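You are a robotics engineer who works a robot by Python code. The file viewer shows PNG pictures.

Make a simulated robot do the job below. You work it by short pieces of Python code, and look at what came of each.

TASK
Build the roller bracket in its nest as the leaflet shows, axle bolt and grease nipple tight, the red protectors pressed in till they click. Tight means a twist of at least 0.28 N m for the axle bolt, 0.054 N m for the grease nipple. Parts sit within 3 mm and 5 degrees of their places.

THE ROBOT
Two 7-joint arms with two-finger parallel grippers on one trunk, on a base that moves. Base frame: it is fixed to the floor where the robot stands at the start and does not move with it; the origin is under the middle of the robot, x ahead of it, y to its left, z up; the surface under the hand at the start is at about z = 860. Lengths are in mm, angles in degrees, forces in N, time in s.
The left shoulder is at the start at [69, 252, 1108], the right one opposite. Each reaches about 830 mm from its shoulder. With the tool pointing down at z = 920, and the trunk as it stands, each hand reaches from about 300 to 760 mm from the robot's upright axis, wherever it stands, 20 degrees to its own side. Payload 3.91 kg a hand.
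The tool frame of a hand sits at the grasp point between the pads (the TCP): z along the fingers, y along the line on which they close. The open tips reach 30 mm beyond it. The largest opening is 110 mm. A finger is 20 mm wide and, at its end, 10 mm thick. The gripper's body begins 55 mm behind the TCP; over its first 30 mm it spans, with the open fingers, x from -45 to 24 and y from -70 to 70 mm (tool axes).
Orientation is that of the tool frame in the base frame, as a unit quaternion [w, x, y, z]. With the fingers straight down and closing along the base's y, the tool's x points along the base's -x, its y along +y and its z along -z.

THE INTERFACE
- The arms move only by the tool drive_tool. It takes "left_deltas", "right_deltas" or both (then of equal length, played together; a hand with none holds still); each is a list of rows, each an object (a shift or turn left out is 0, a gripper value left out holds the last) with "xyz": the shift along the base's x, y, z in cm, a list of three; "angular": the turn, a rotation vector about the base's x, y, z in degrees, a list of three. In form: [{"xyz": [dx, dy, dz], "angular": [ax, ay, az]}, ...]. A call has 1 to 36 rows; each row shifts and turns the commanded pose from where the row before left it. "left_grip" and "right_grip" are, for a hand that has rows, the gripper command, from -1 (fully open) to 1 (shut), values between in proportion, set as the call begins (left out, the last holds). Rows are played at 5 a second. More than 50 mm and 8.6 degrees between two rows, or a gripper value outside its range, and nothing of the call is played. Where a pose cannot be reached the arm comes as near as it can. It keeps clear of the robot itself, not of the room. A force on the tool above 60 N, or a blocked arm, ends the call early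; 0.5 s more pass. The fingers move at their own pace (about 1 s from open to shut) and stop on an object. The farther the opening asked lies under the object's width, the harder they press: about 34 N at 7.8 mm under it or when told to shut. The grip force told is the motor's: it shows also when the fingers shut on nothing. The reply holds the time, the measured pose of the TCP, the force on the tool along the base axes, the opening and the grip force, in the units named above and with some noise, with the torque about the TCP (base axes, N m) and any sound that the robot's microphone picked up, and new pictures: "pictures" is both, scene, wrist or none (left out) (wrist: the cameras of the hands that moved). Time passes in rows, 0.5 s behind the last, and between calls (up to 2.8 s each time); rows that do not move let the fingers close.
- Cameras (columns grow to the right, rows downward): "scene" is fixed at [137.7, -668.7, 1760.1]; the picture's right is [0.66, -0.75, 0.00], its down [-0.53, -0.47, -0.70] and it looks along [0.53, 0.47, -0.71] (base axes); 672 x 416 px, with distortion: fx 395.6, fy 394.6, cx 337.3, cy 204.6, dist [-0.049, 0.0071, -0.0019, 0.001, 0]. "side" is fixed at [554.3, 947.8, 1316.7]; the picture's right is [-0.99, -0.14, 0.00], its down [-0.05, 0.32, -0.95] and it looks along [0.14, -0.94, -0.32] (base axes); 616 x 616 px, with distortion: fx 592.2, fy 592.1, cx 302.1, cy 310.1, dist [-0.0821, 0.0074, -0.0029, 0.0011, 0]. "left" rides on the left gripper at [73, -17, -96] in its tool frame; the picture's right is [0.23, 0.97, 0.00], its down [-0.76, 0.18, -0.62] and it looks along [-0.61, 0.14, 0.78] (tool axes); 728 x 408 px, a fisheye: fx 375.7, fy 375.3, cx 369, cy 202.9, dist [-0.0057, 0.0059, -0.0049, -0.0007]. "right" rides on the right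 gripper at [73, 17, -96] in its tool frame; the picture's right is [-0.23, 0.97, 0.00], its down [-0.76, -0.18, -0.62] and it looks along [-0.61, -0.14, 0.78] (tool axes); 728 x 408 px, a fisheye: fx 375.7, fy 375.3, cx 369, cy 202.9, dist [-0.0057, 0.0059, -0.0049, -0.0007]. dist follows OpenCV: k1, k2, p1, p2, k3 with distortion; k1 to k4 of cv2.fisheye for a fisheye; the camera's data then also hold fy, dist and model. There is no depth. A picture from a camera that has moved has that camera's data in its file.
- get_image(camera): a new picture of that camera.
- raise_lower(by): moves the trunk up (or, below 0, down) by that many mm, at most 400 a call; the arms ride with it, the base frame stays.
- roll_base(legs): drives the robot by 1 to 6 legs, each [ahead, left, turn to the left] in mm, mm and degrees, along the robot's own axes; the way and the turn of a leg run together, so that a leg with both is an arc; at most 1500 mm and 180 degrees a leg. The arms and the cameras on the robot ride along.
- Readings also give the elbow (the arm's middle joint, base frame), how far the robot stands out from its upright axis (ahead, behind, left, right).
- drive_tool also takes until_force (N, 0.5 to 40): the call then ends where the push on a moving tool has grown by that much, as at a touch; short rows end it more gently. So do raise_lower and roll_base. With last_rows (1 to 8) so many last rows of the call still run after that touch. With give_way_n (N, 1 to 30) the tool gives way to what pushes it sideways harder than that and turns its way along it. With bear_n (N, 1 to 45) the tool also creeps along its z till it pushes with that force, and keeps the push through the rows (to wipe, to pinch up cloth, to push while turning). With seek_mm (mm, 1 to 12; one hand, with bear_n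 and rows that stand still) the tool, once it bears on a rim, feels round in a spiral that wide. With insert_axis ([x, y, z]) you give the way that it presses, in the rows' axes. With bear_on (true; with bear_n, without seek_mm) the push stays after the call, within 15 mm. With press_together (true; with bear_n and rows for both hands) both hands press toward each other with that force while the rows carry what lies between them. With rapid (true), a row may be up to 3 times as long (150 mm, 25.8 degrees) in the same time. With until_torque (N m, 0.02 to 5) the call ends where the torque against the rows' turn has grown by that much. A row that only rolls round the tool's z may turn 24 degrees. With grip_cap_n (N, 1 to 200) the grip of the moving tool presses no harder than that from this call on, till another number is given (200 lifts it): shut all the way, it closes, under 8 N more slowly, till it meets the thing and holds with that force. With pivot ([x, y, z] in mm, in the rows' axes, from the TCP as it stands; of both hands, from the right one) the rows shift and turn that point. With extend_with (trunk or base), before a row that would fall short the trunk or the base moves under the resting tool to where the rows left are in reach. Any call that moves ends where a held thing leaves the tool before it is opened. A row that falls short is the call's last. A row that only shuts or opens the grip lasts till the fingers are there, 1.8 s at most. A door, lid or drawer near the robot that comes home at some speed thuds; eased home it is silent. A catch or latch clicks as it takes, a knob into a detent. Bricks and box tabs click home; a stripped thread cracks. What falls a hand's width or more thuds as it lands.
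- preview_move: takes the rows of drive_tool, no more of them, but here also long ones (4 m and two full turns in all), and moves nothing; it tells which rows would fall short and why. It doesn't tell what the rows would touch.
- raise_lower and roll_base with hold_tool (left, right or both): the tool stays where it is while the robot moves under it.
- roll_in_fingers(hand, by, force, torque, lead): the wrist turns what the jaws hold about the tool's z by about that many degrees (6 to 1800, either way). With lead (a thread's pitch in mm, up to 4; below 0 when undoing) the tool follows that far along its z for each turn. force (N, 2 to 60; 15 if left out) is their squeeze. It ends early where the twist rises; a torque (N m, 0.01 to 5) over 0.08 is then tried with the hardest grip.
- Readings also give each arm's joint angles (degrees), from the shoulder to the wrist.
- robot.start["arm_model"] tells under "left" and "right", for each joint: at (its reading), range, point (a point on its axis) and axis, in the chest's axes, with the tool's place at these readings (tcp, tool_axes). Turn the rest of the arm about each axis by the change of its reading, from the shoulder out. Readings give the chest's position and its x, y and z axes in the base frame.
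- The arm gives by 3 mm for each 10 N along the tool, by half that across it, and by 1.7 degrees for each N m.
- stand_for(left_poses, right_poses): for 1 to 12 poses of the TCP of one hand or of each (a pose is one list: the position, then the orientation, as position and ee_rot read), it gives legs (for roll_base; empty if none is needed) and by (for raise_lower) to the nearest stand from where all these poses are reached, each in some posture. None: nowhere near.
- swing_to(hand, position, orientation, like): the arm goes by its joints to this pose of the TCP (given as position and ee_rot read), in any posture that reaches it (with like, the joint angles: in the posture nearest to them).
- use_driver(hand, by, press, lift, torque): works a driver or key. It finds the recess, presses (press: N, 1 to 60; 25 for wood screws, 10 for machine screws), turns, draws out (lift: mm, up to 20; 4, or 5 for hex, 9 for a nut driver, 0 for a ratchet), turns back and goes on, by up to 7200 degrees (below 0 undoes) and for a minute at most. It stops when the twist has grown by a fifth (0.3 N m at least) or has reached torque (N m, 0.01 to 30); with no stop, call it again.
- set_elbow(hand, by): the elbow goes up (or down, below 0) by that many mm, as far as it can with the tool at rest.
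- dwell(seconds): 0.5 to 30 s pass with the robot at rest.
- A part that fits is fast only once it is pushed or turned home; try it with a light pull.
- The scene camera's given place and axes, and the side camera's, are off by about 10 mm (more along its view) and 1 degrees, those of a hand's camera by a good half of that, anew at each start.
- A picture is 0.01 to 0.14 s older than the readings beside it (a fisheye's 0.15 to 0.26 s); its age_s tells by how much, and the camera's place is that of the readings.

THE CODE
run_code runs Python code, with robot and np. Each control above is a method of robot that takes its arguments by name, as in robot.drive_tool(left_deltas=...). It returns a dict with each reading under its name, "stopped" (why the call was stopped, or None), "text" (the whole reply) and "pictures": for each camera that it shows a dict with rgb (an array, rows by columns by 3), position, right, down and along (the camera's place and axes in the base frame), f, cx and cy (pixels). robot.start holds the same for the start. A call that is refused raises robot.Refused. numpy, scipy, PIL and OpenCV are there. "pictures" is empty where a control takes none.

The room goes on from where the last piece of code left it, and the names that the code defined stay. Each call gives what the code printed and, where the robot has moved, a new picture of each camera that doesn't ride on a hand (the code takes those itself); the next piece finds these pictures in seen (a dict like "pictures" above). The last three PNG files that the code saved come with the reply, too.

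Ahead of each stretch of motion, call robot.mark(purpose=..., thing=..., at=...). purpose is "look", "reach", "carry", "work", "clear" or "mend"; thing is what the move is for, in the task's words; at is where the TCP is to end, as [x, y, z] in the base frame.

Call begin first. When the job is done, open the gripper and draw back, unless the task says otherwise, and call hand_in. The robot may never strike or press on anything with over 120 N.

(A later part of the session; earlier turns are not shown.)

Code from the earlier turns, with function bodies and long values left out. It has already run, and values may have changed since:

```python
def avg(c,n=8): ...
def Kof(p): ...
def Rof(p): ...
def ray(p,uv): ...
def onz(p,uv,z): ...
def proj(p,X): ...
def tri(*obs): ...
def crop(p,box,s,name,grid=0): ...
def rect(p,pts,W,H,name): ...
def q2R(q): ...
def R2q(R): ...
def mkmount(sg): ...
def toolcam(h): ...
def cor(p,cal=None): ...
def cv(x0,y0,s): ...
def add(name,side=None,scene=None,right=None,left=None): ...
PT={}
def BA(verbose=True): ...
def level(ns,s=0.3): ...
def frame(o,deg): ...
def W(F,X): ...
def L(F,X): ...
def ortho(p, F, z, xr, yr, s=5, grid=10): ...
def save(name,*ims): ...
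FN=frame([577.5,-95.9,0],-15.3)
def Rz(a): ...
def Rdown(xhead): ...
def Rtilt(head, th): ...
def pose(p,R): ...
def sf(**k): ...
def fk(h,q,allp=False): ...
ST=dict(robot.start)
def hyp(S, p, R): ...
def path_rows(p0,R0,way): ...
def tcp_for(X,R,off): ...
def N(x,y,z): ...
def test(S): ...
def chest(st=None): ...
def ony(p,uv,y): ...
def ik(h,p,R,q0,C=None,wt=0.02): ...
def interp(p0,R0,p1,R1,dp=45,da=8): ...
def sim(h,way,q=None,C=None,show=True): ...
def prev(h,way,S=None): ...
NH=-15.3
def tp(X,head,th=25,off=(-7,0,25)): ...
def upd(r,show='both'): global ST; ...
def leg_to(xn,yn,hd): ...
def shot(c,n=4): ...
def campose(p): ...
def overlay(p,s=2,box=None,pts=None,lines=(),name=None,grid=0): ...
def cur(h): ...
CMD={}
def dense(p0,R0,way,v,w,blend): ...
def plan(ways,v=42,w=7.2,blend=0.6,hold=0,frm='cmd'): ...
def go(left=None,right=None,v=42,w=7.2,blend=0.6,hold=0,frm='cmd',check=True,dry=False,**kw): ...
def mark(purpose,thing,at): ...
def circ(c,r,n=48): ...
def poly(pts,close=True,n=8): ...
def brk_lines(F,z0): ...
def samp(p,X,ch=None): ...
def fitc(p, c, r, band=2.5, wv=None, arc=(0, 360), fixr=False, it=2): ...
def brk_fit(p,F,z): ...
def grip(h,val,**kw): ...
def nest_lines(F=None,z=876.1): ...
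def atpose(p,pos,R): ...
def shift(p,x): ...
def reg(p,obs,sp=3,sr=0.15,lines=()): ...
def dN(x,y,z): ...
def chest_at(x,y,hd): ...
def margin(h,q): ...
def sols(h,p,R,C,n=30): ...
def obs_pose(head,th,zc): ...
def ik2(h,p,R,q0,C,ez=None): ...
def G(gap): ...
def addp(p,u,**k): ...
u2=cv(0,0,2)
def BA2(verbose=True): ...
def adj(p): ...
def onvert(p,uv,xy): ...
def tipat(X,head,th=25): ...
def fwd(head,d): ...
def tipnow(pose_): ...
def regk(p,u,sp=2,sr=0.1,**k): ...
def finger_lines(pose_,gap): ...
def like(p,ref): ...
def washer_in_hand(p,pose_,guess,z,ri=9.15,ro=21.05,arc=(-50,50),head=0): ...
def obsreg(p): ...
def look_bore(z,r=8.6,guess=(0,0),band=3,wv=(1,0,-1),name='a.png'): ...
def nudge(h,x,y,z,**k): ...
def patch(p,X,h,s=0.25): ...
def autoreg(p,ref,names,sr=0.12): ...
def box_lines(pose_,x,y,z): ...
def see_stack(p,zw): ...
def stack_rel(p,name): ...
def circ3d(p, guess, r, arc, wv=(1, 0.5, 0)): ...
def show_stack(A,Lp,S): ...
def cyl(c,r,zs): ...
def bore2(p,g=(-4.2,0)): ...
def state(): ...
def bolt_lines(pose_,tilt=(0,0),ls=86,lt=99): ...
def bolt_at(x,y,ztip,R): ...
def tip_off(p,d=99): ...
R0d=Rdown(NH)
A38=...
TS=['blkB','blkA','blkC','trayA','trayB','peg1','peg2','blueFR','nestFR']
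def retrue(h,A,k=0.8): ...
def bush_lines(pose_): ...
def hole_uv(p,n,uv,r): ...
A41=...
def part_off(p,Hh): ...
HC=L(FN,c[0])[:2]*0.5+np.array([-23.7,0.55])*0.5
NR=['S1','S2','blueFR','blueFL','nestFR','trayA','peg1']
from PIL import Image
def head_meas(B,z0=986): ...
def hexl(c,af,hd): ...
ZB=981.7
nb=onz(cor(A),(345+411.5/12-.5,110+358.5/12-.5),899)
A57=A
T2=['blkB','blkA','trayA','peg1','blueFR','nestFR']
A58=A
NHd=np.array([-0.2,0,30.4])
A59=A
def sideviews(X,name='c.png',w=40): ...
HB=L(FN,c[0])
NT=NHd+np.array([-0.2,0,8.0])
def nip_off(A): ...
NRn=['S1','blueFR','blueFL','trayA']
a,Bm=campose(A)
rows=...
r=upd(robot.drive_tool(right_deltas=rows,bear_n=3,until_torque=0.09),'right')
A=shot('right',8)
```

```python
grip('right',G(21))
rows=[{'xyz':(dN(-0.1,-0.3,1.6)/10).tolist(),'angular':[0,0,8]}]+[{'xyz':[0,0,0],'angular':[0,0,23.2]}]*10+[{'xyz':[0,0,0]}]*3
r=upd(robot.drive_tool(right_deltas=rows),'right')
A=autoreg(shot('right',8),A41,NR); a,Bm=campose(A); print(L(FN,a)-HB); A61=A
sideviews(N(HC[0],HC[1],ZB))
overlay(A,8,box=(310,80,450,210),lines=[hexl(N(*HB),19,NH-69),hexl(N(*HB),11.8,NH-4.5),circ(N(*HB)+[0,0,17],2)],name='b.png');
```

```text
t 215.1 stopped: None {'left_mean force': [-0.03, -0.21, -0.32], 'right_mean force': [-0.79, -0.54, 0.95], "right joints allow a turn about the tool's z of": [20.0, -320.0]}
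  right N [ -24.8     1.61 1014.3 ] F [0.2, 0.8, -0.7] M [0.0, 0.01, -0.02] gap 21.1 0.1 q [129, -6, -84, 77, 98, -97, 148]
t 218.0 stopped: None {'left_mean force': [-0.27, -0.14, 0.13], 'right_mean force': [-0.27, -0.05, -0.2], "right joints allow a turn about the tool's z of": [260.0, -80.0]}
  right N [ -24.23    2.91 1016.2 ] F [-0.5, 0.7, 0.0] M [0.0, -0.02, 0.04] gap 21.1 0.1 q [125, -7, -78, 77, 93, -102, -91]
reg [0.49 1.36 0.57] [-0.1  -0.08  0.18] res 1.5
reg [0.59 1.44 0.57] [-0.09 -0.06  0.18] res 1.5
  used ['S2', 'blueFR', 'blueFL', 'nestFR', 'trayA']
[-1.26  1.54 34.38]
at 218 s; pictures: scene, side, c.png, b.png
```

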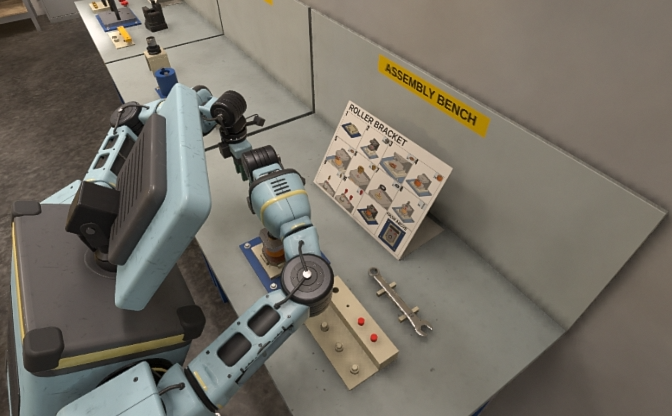

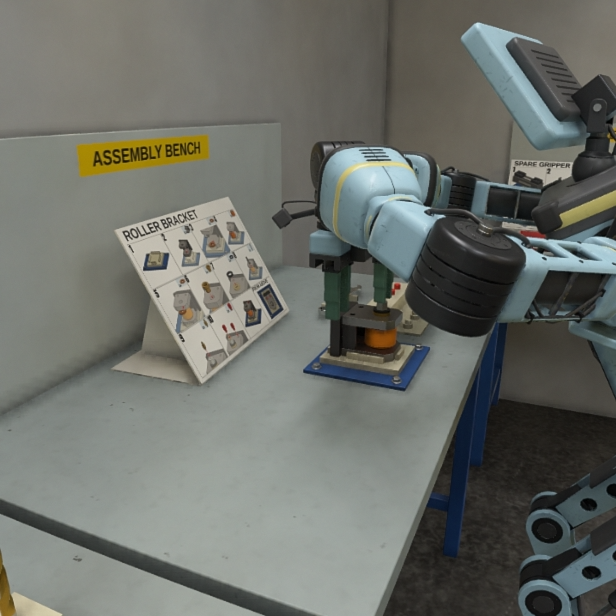

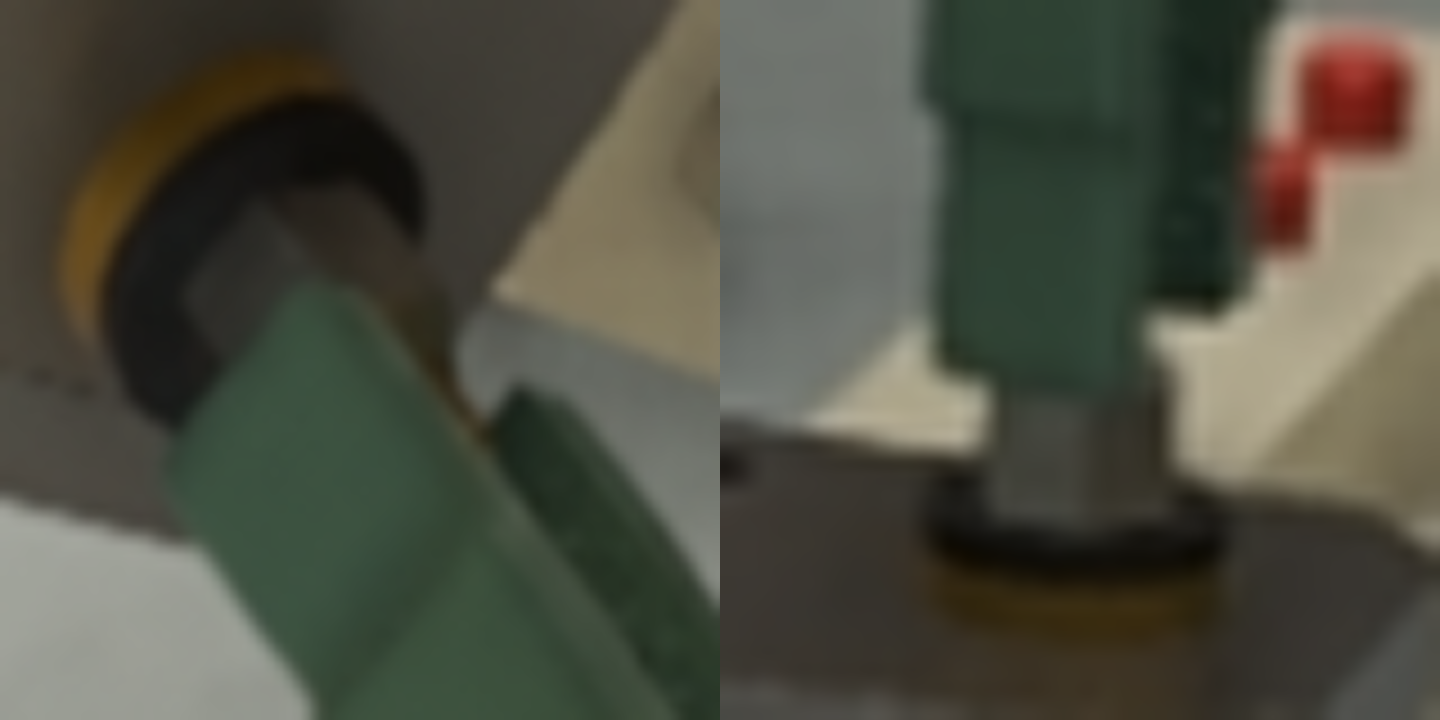

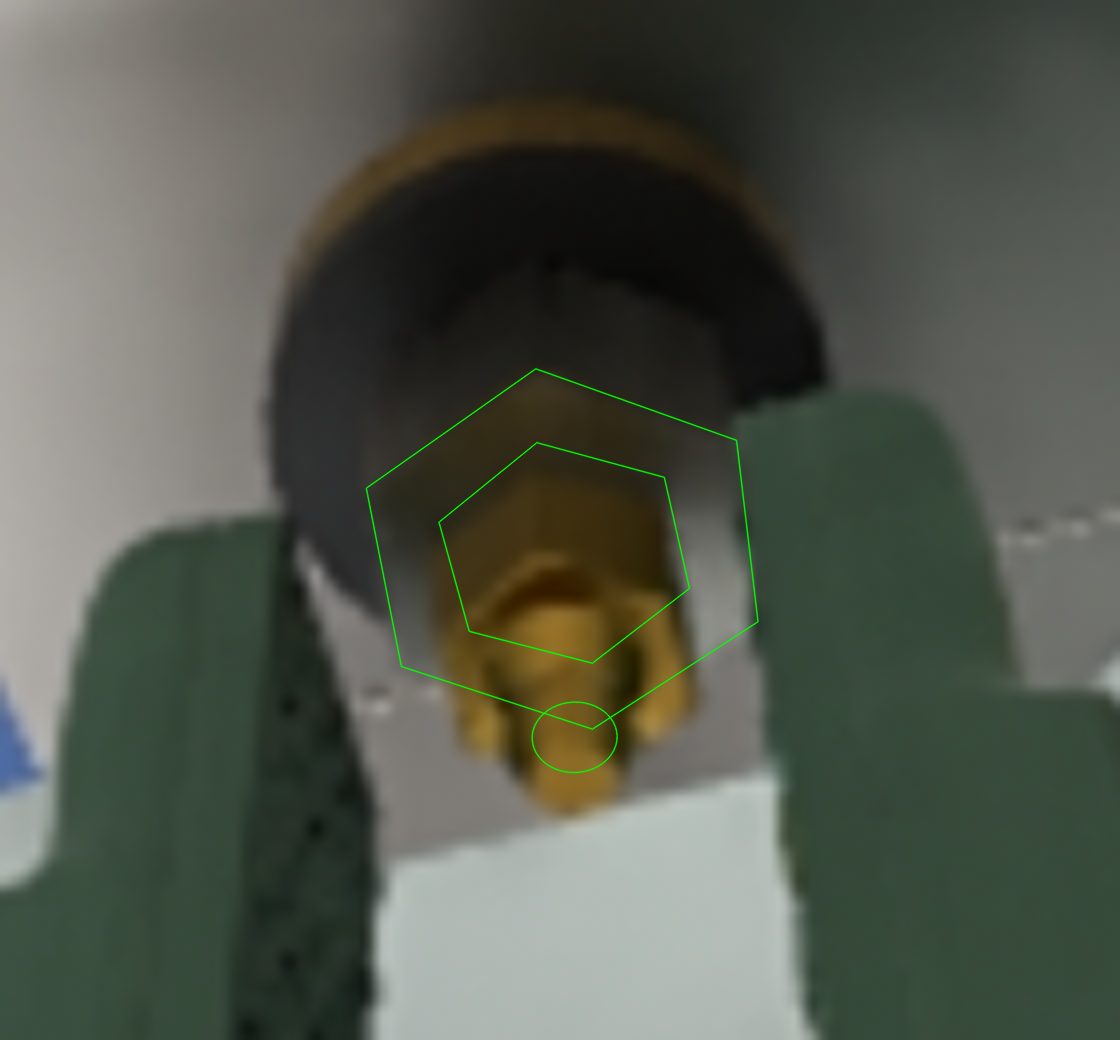

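```python
upd(robot.drive_tool(right_deltas=[{'xyz':(dN(0.7,-0.9,0)/10).tolist()}]),'right')
r=upd(robot.roll_in_fingers(hand='right',by=1260,force=15,torque=0.085,lead=0.9),'right')
print(r['text'][-200:]); print(r['right_elbow'])
A=shot('right',8); overlay(A,2,pts=list(PT),name='a.png'); sideviews(N(HC[0],HC[1],ZB)); crop(A,(310,80,450,210),8,'b.png');
```

```text
t 218.4 stopped: None {"right joints allow a turn about the tool's z of": [260.0, -80.0]}
  right N [ -24.01    0.59 1015.8 ] F [-0.6, -0.2, 0.3] M [0.0, 0.01, 0.0] gap 21.1 0.0 q [125, -7, -78, 77, 93, -102, -91]
t 253.8 stopped: the twist at the wrist rose to the torque asked for {'left_mean force': [0.1, -0.13, 0.23], 'right_mean force': [-0.06, 0.07, 0.02], 'fingers rolled': 809.0, 'strokes': 7}
  right N [ -22.36   -0.52 1013.7 ] F [-0.2, 0.8, -0.2] M [0.01, 0.04, 0.0] gap 19.2 0.0 q [116, -10, -68, 77, 81, -112, -58]
0, -92.0, 1113.9]
chest axes: [[0.8394, -0.2332, -0.491], [0.2677, 0.9635, 0.0], [0.473, -0.1314, 0.8712]]
fingers rolled: 809.0
strokes: 7
stopped: the twist at the wrist rose to the torque asked for
[420.3, -347.0, 1097.2]
at 254 s; pictures: scene, side, a.png, c.png, b.png
```

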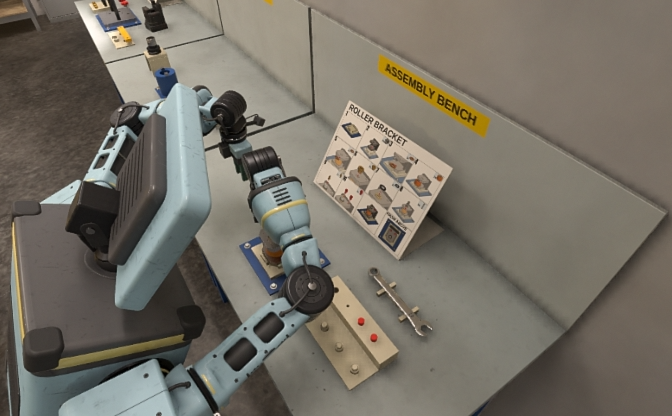

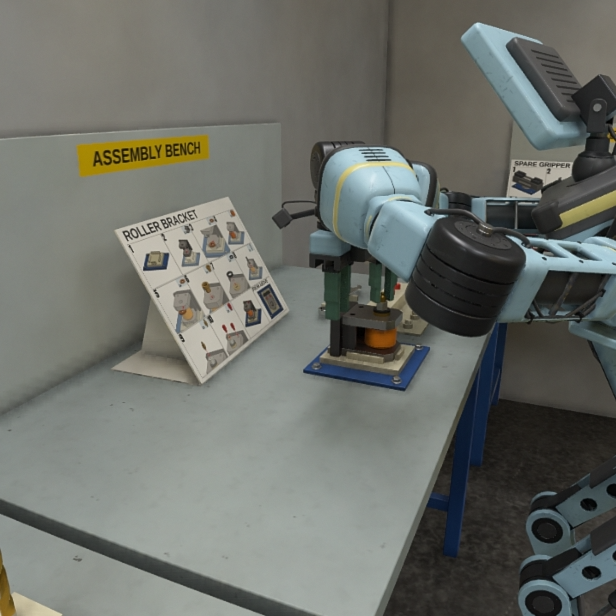

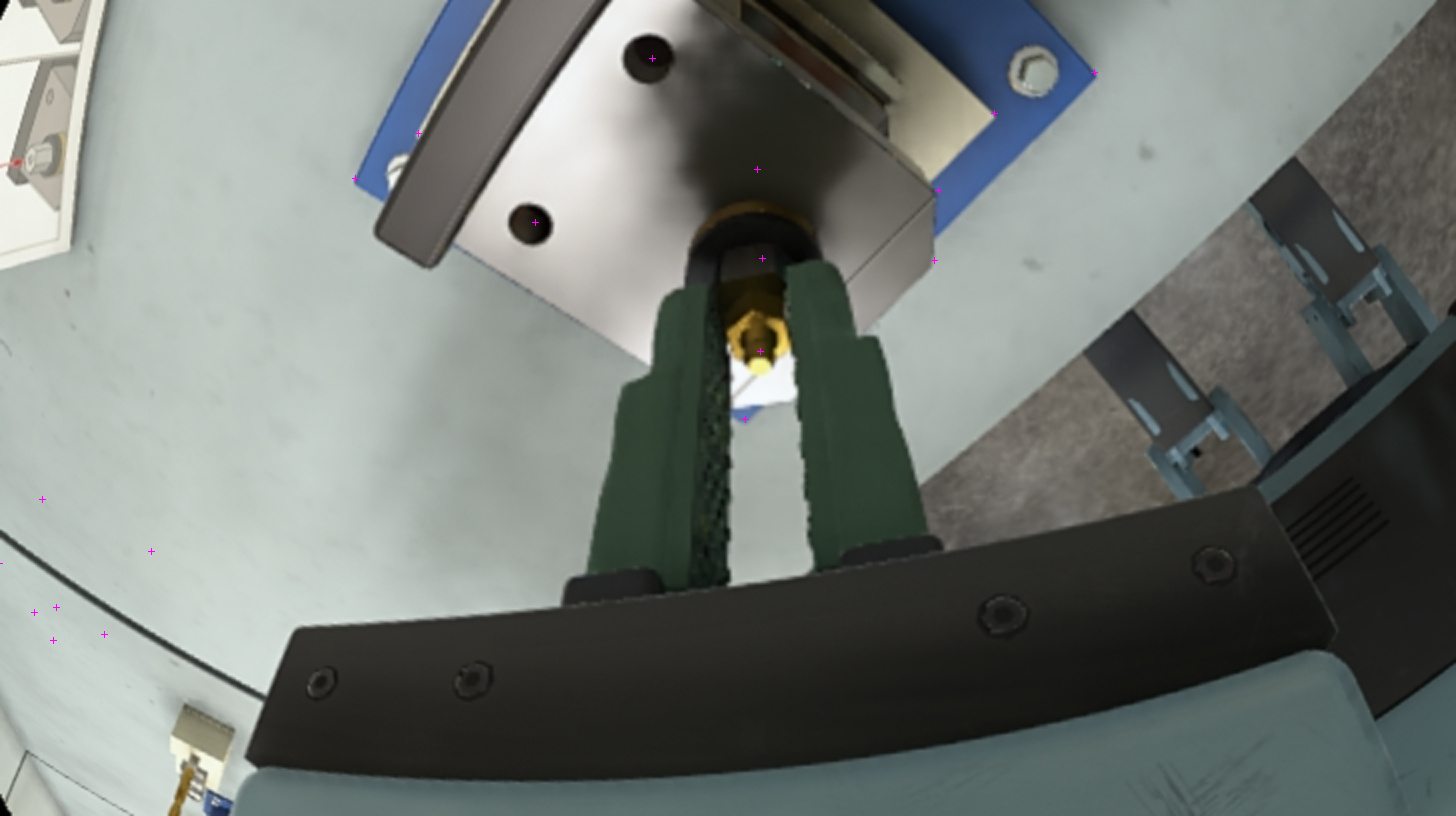

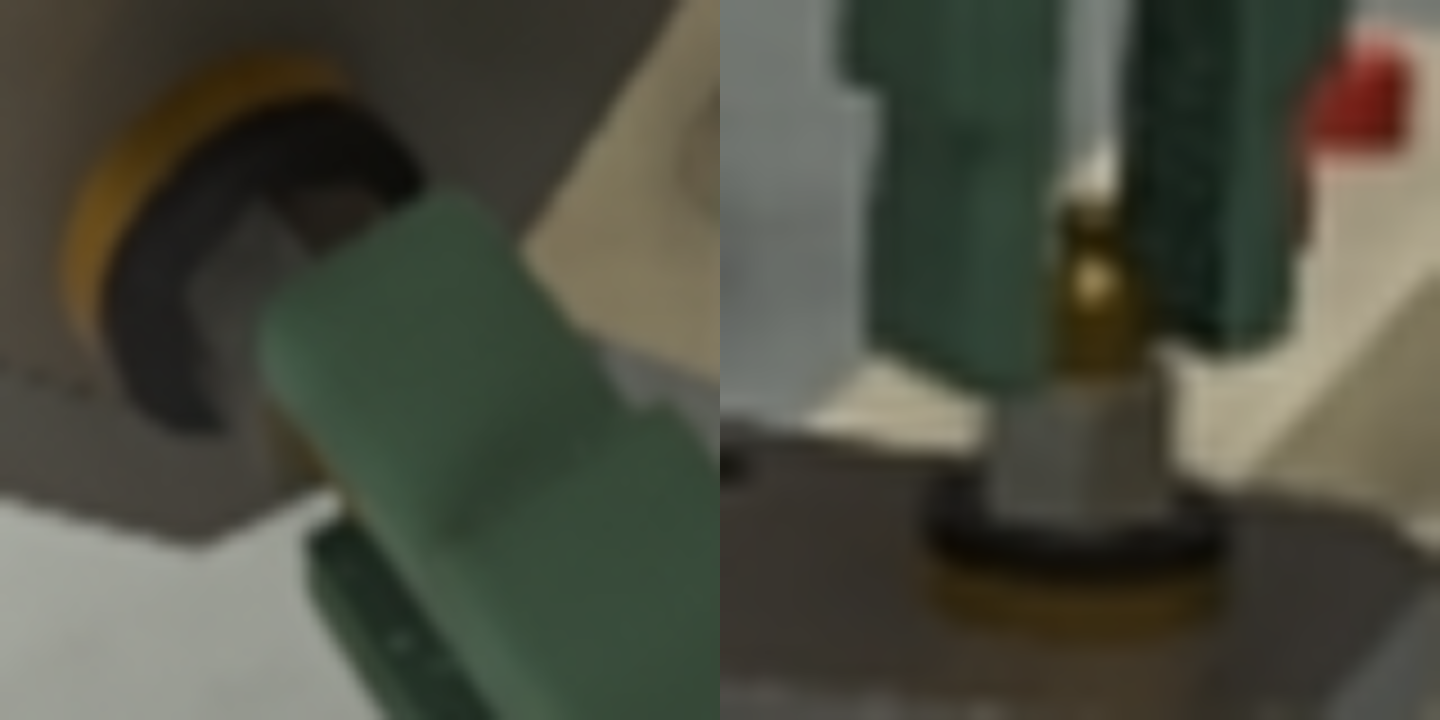

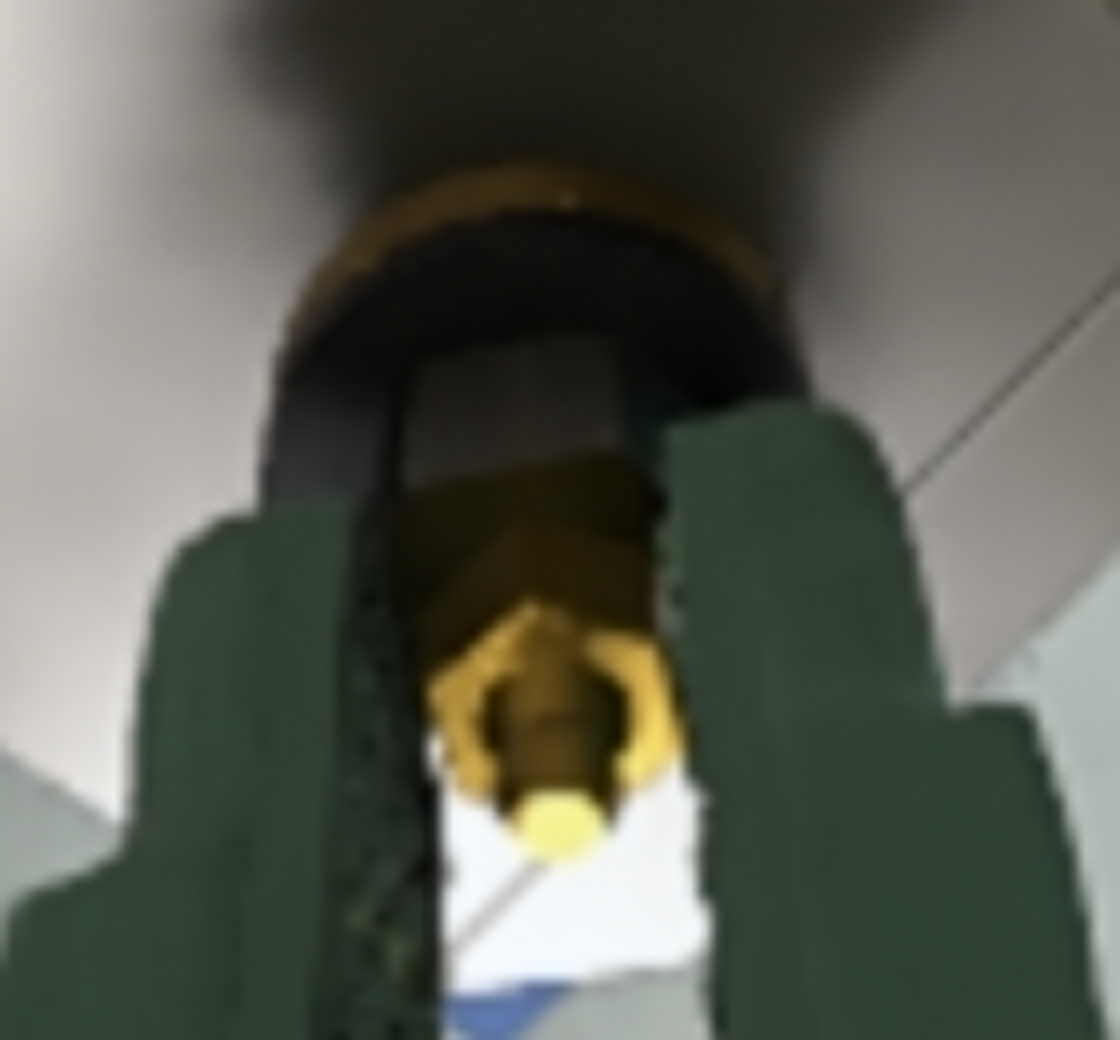

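```python
A=shot('right',16)
A=regk(A,u2,sp=3,S1=hole_uv(A,'S1',u2(649,58),5.1),S2=hole_uv(A,'S2',u2(530,224),5.1),nestFR=(996,116),blueFR=(1095,74),blueBL=(354,181)); A62=A
def bright(p,g=0.5):
    q=dict(p); q['rgb']=(255*(np.clip(p['rgb'],0,255)/255.)**g).astype(p['rgb'].dtype); return q
box=(340,120,420,200)
i1=crop(bright(A58),box,10,None); i2=crop(bright(A62),box,10,None)
Image.fromarray(np.hstack([i1,i2])).save('a.png')
hd=np.degrees(np.arctan2(*campose(A)[1][[1,0],0])); print(hd-NH, L(FN,campose(A)[0]))
c0=N(-23.4,0.7,ZB)
i1=overlay(bright(A57),10,box,lines=[hexl(nb,11.8,NH+30),hexl(nb+[0,0,8],11.8,NH+30),circ(nb+[0,0,18],2)])
i2=overlay(bright(A62),10,box,lines=[hexl(c0,19,NH-69),hexl(c0-[0,0,13.5],19,NH-69),hexl(c0,11.8,hd),hexl(c0+[0,0,8],11.8,hd),circ(c0+[0,0,18],2)])
Image.fromarray(np.hstack([i1,i2])).save('b.png')
```

```text
reg [-0.96 -0.21 -1.74] [-0.06 -0.12  0.02] res 1.6
-38.74471061857702 [ -22.74    0.36 1013.97]
at 254 s; pictures: a.png, b.png
```

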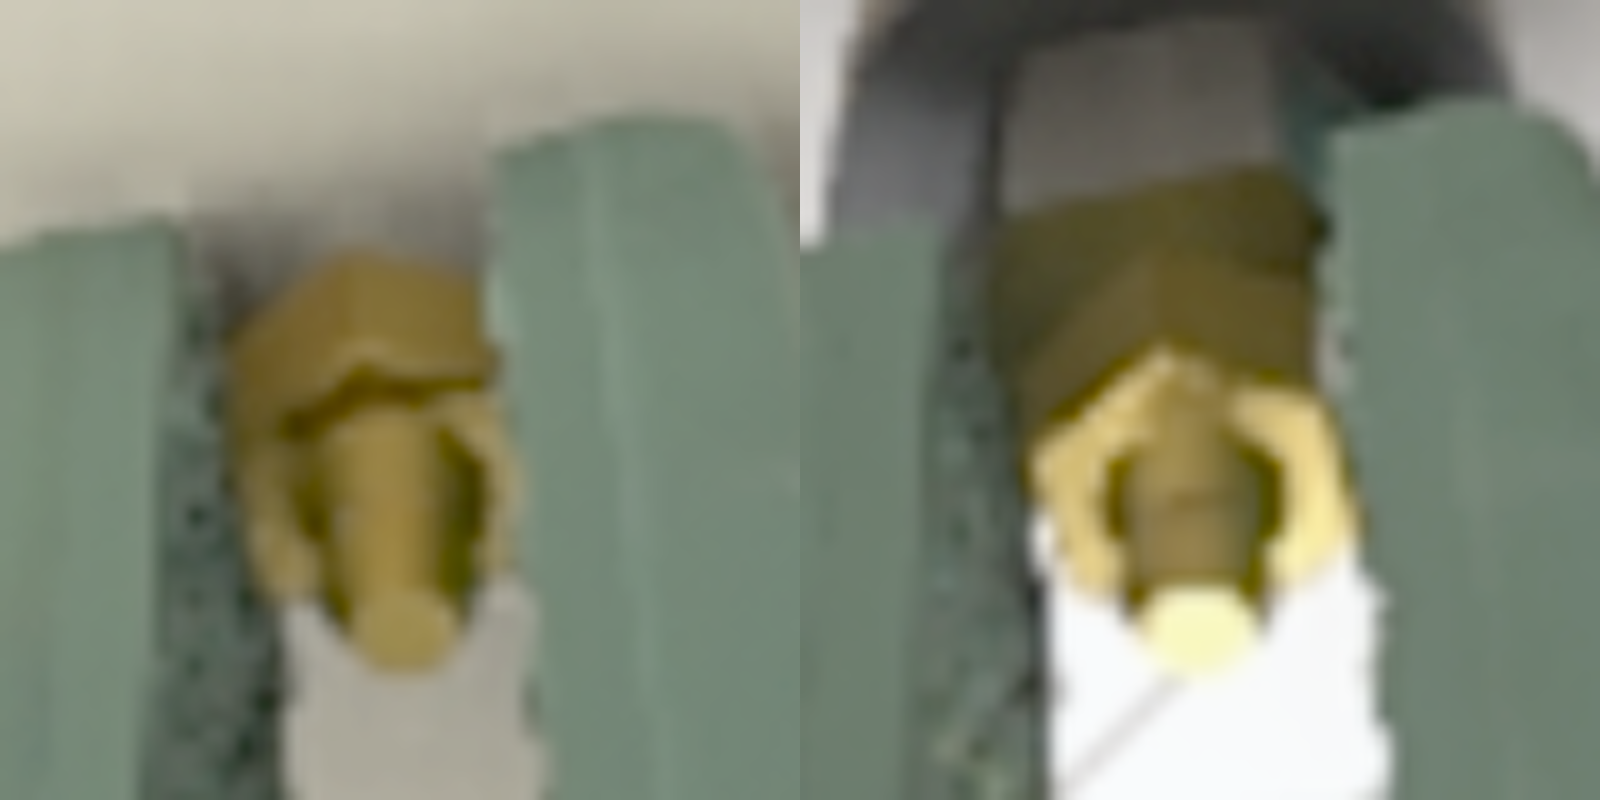

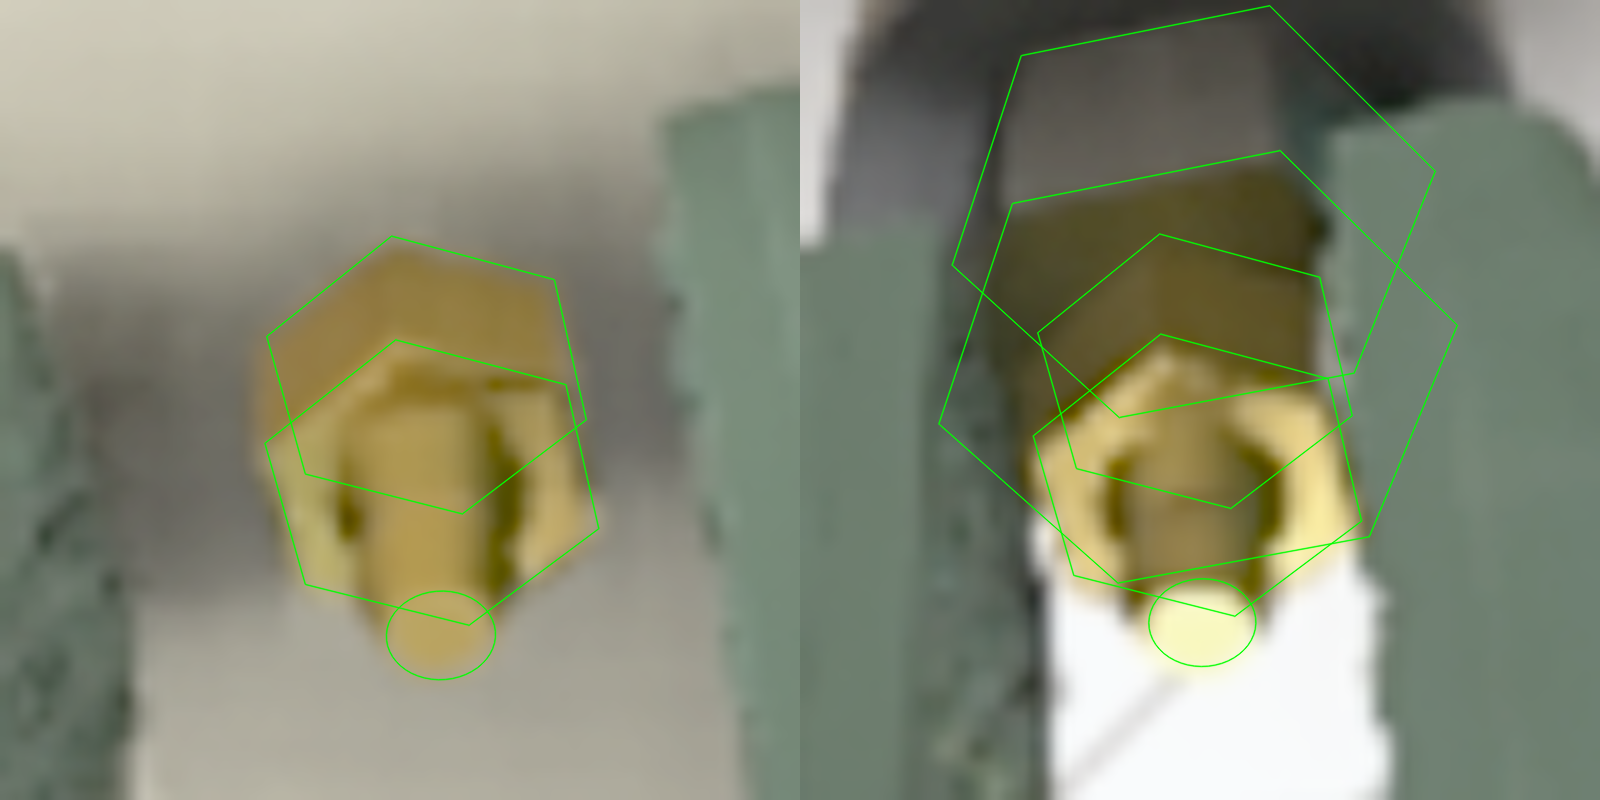

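```python
CMD.pop('right',None); p0,Rr=cur('right')
r1=L(FN,PT['red1']); r2=L(FN,PT['red2'])
mark('reach','red protector',N(r1[0],r1[1],931.5))
go(right=[(p0+dN(0,0,12),Rr),(p0+dN(0,0,40),Rr),(N(-5,-90,1045),Rdown(NH-25)),(N(r1[0]-4,r1[1]+25,990),R0d),(N(r1[0],r1[1],960),R0d),(N(r1[0],r1[1],944),R0d)],v=36,hold=4,right_grip=G(30),grip_cap_n=200)
A=autoreg(shot('right',8),A38,TS); a,Bm=campose(A); A63=A
c=fitc(A,PT['red1'],7.3,2.0,wv=[-0.3,1,1],arc=(100,260)); print(L(FN,c[0]),c[1:],'tcp',L(FN,a),'in tool',Bm.T@(c[0]-a), ST['right_elbow'])
overlay(A,2,pts=TS,lines=[circ(c[0],c[1])],name='a.png'); sideviews(N(HC[0],HC[1],ZB));
```

```text
t 257.3 stopped: None {'left_mean force': [-0.15, 0.2, -0.1], 'right_mean force': [-0.01, 0.19, -0.2], "right joints allow a turn about the tool's z of": [290.0, -50.0]}
  right N [  41.53 -310.24  944.1 ] F [-0.6, -1.3, 0.2] M [-0.01, -0.03, -0.03] gap 30.1 0.1 q [117, 41, -81, 101, 89, -97, -120]
   n 17 off [-0.69 -0.04  0.1 ] [ 0.36 -0.07  0.01]
reg [ 0.73  0.16 -1.34] [ 0.13 -0.01  0.11] res 1.4
reg [ 0.71  0.02 -1.34] [ 0.16 -0.02  0.1 ] res 1.6
  used ['blkB', 'blkA', 'blkC', 'trayA', 'trayB', 'peg1', 'blueFR', 'nestFR']
[  41.92 -310.26  909.3 ] (7.98, 0.05, 40) tcp [  43.64 -310.39  943.15] in tool [-1.82  0.07 33.84] [296.2, -598.7, 1095.0]
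at 257 s; pictures: scene, side, a.png, c.png
```

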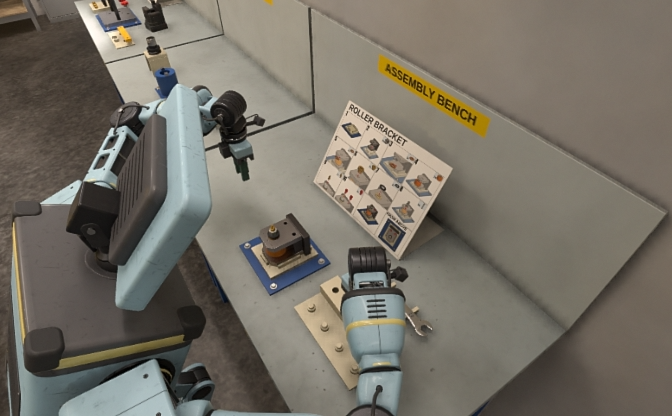

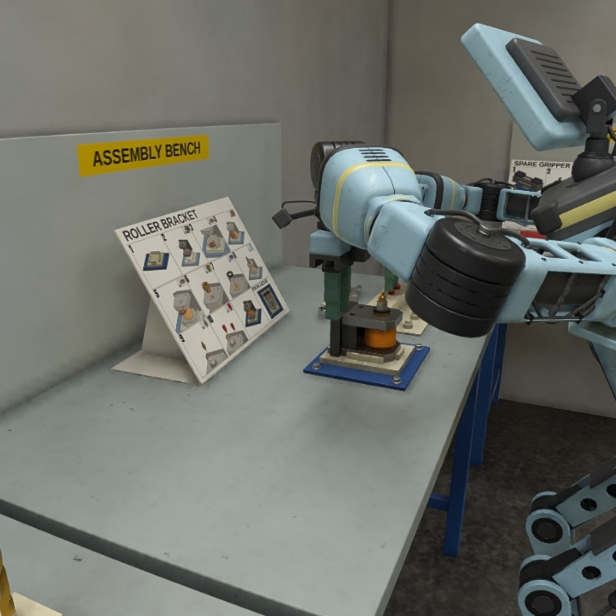

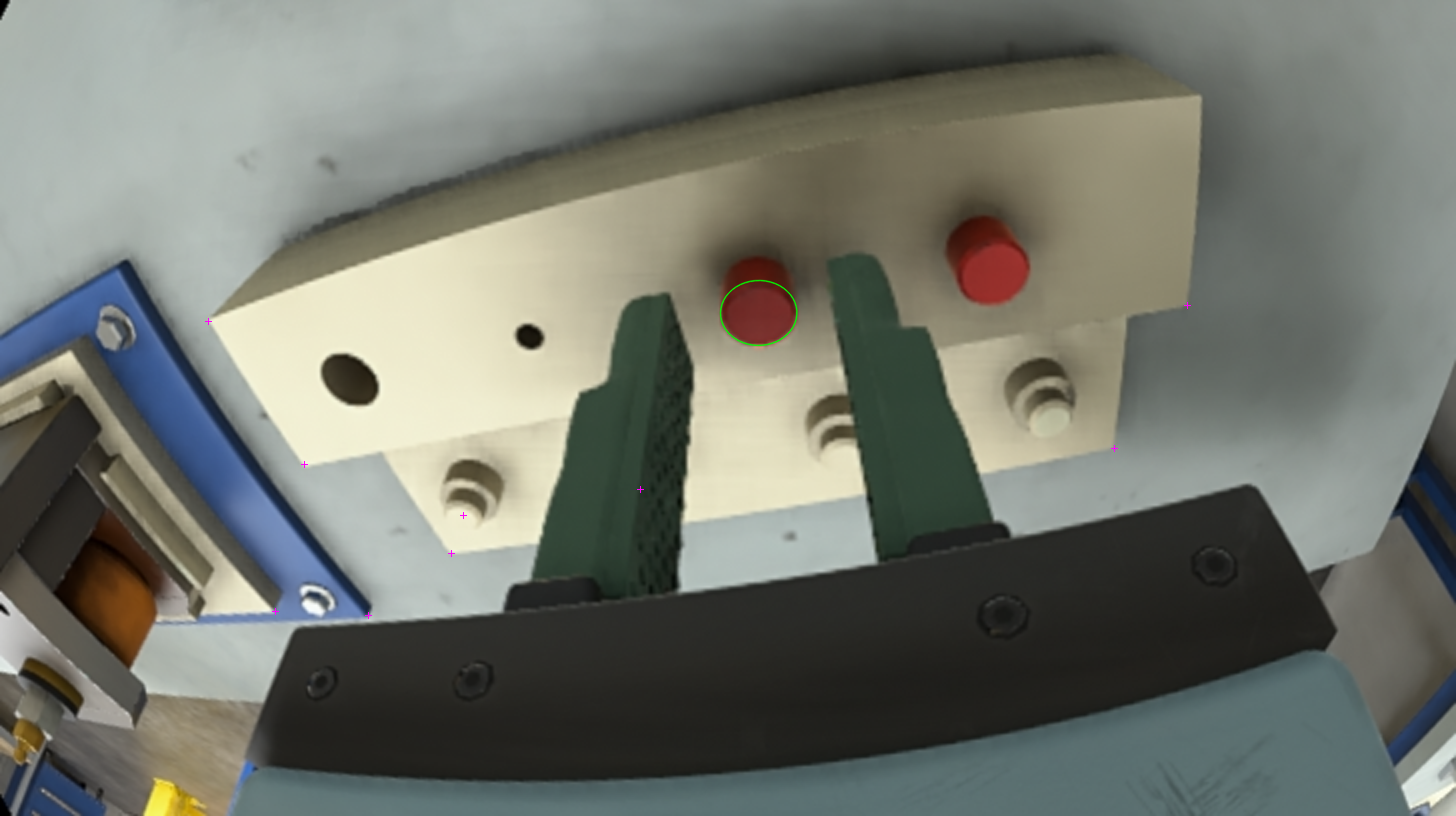

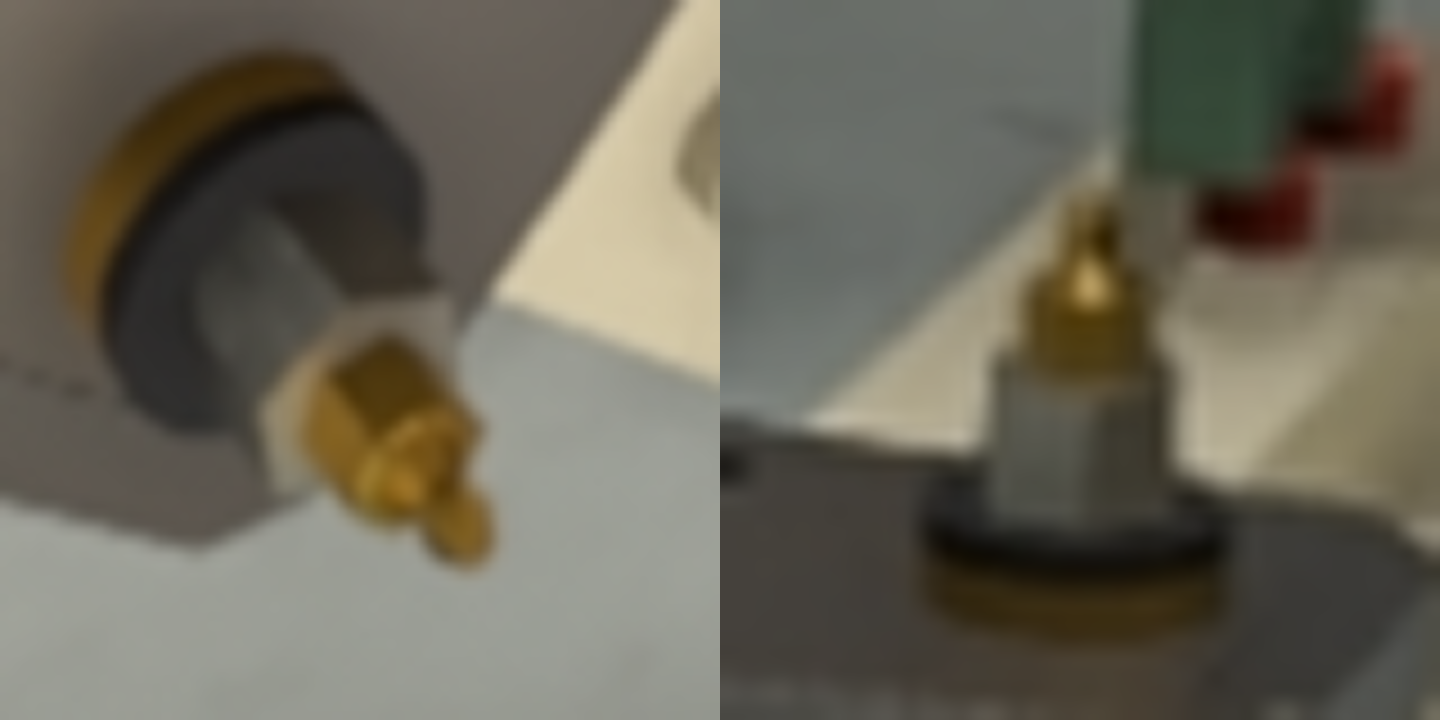

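```python
def red_meas(A,P,arc=(100,260)):
    a,Bm=campose(A); c=fitc(A,P,7.98,2.0,wv=[-0.3,1,1],arc=arc,fixr=True); t=Bm.T@(c[0]-a); print('  red',L(FN,c[0]),c[1:],'tcp',L(FN,a),'in tool',t); return c[0],t
nudge('right',-0.7,0,-11.8,v=4,hold=3)
A=autoreg(shot('right',8),A63,T2+['trayB']); c,t=red_meas(A,c[0])
if abs(t[1])<1.6 and abs(t[0])<3 and 20.5<t[2]<24.5:
    grip('right',1)
    A=autoreg(shot('right',8),A63,T2+['trayB']); c,PH=red_meas(A,c,(130,230))
overlay(A,8,box=(310,100,450,210),lines=[circ(c,7.98),circ(c-[0,0,10.3],7.98)],name='b.png');
```

```text
t 258.6 stopped: None {'left_mean force': [-0.13, -0.1, -0.03], 'right_mean force': [-0.06, 0.21, -0.26], "right joints allow a turn about the tool's z of": [290.0, -50.0]}
  right N [  42.36 -310.22  932.9 ] F [0.1, -1.4, -0.1] M [0.01, -0.02, 0.0] gap 30.1 0.1 q [116, 41, -82, 101, 88, -96, -120]
   n 6 off [ 0.83 -0.03  0.7 ] [ 0.36 -0.07  0.01]
reg [ 1.54 -0.29 -1.48] [ 0.04 -0.03  0.02] res 0.5
reg [ 1.43 -0.17 -1.56] [ 0.04 -0.04  0.02] res 0.7
  used ['blkB', 'blkA', 'trayA', 'peg1', 'nestFR', 'trayB']
  red [  41.72 -310.24  909.3 ] (7.98, 0.06, 40) tcp [  43.25 -310.67  932.09] in tool [-1.61 -0.33 22.78]
t 259.4 stopped: None {'left_mean force': [0.0, 0.15, 0.04], 'right_mean force': [0.03, 0.24, -0.16], "right joints allow a turn about the tool's z of": [290.0, -50.0]}
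  right N [  42.36 -310.22  932.9 ] F [-0.2, -0.3, 0.9] M [0.01, 0.0, -0.02] gap 14.5 33.8 q [116, 41, -82, 101, 88, -96, -120]
reg [ 1.41 -0.16 -1.36] [ 0.03 -0.03  0.03] res 0.6
reg [ 1.44 -0.22 -1.43] [ 0.04 -0.03  0.04] res 0.4
  used ['blkB', 'blkA', 'trayA', 'peg1', 'nestFR', 'trayB']
  red [  41.72 -310.42  909.3 ] (7.98, 0.05, 25) tcp [  43.34 -310.71  932.23] in tool [-1.69 -0.18 22.92]
at 259 s; pictures: scene, side, b.png
```

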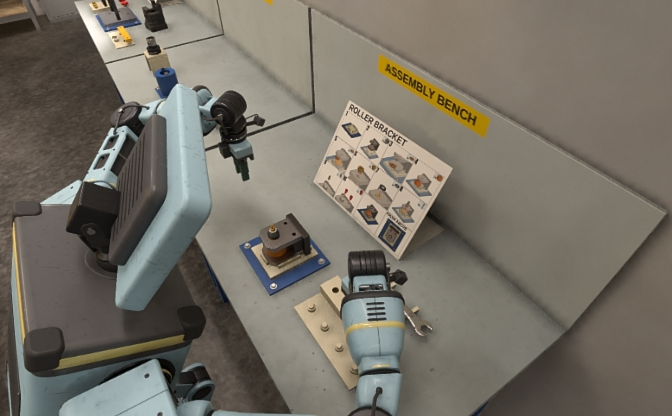

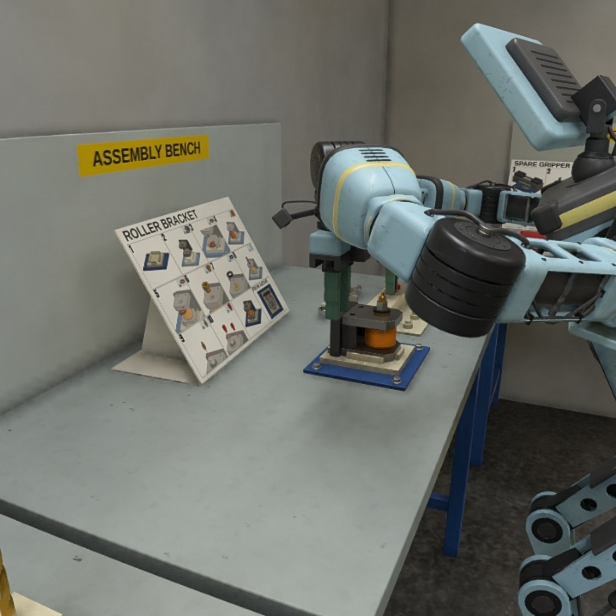

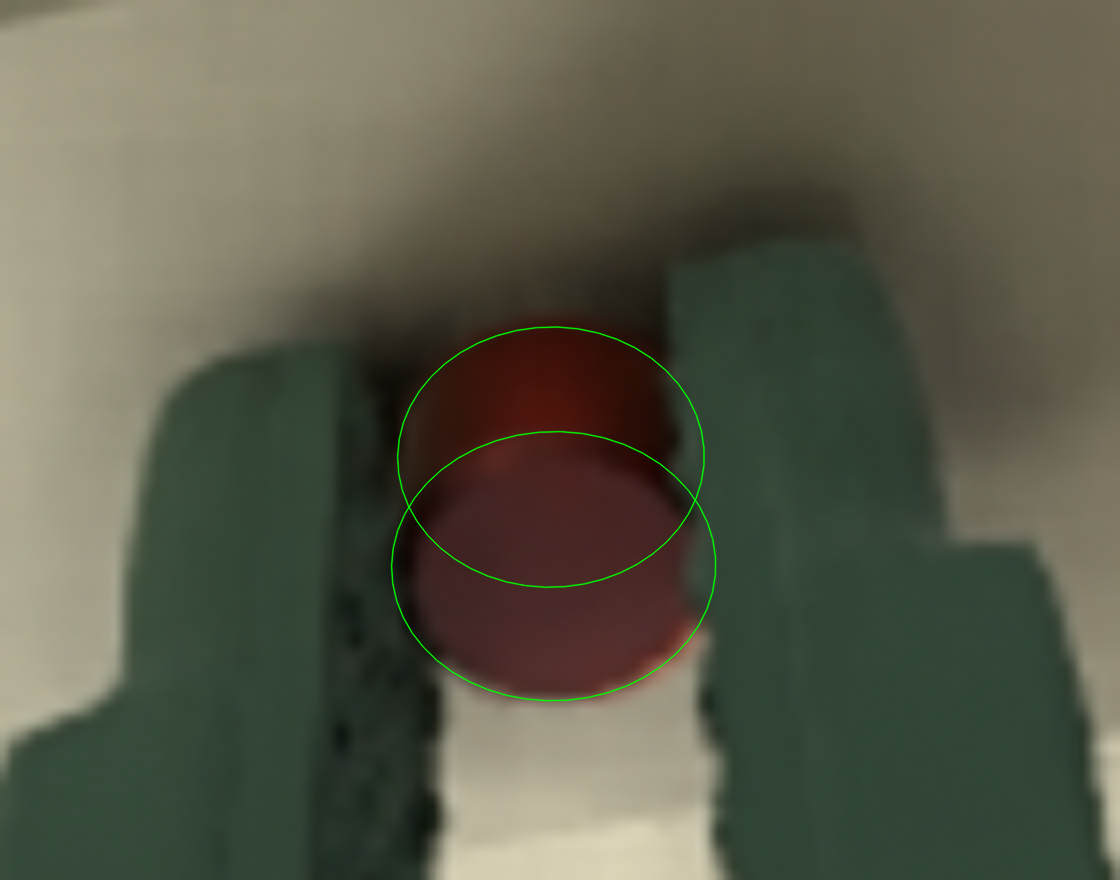

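```python
s1=L(FN,PT['S1']); s2=L(FN,PT['S2'])
def red_at(s,zu,PH): return N(s[0],s[1],zu+10.3)-R0d@PH,R0d
mark('carry','red protector',red_at(s2,957.8,PH)[0])
p0=CMD['right'][0]
go(right=[(p0+dN(0,0,18),R0d),(p0+dN(0,2,60),R0d),(N(34,-150,1026),R0d),(N(27,5,1030),R0d),red_at(s2,986,PH),red_at(s2,975,PH)],v=36,hold=5)
A=shot('right',8); A=autoreg(A,A41,NR); A64=A; a,Bm=campose(A)
print(L(FN,a+Bm@(PH+[0,0,10.3]))-s2)
overlay(A,2,pts=list(PT),lines=[circ(a+Bm@PH,7.98)],name='a.png')
overlay(A,8,box=(310,80,450,210),lines=[circ(a+Bm@PH,7.98),circ(PT['S2'],5.2)],name='b.png'); sideviews(PT['S2']+[0,0,10]);
```

```text
Traceback (most recent call last):
  File "code108", line 5, in <module>
    go(right=[(p0+dN(0,0,18),R0d),(p0+dN(0,2,60),R0d),(N(34,-150,1026),R0d),(N(27,5,1030),R0d),red_at(s2,986,PH),red_at(s2,975,PH)],v=36,hold=5)
    ~~^^^^^^^^^^^^^^^^^^^^^^^^^^^^^^^^^^^^^^^^^^^^^^^^^^^^^^^^^^^^^^^^^^^^^^^^^^^^^^^^^^^^^^^^^^^^^^^^^^^^^^^^^^^^^^^^^^^^^^^^^^^^^^^^^^^^^^^^^^
  File "code15", line 35, in go
    if 'every row is in reach' not in t: raise RuntimeError(t)
                                         ^^^^^^^^^^^^^^^^^^^^^
RuntimeError: right hand would fall short: row 13 (row 13: the arm would meet the robot's body; short by 5.0 mm and 0.0 degrees; the last pose is in reach with the trunk moved by 50.0 mm; with extend_with the robot looks for a place from which the rows are in reach)
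at 259 s; pictures: scene, side
```

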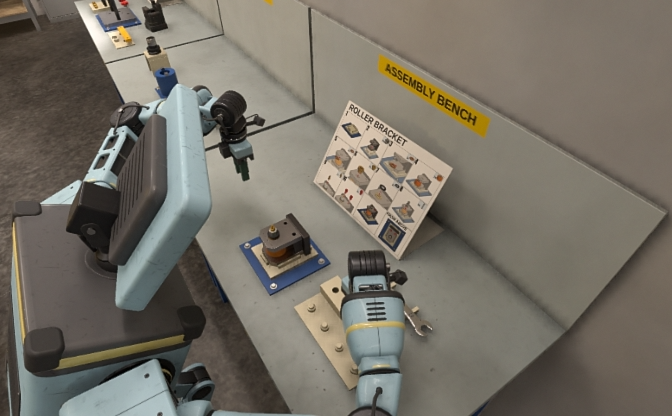

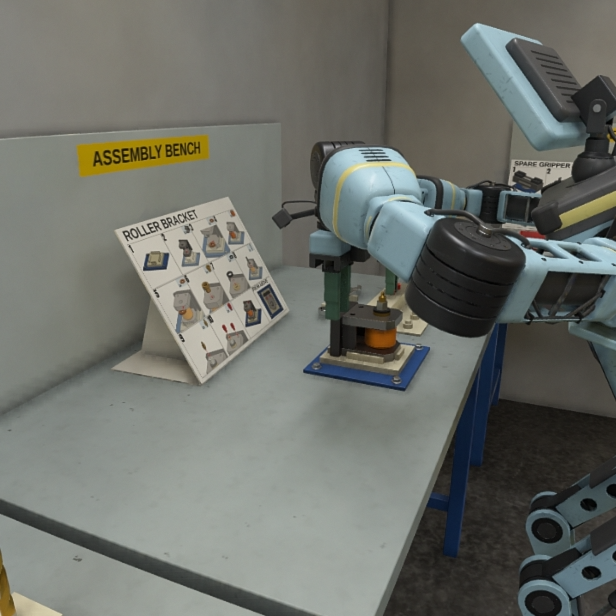

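```python
rw=[(p0+dN(0,0,18),R0d),(p0+dN(0,2,60),R0d),(N(34,-150,1026),R0d),(N(27,5,1030),R0d),red_at(s2,986,PH),red_at(s2,975,PH)]
for lp in [N(-60,260,1090),N(-10,270,1090),N(-100,250,1080)]:
    go(left=[(lp,R0d)],right=rw+[red_at(s2,945,PH)],v=36,dry=True)
```

```text
14 rows: every row is in reach
14 rows: every row is in reach
14 rows: every row is in reach
at 259 s; pictures: scene, side
```

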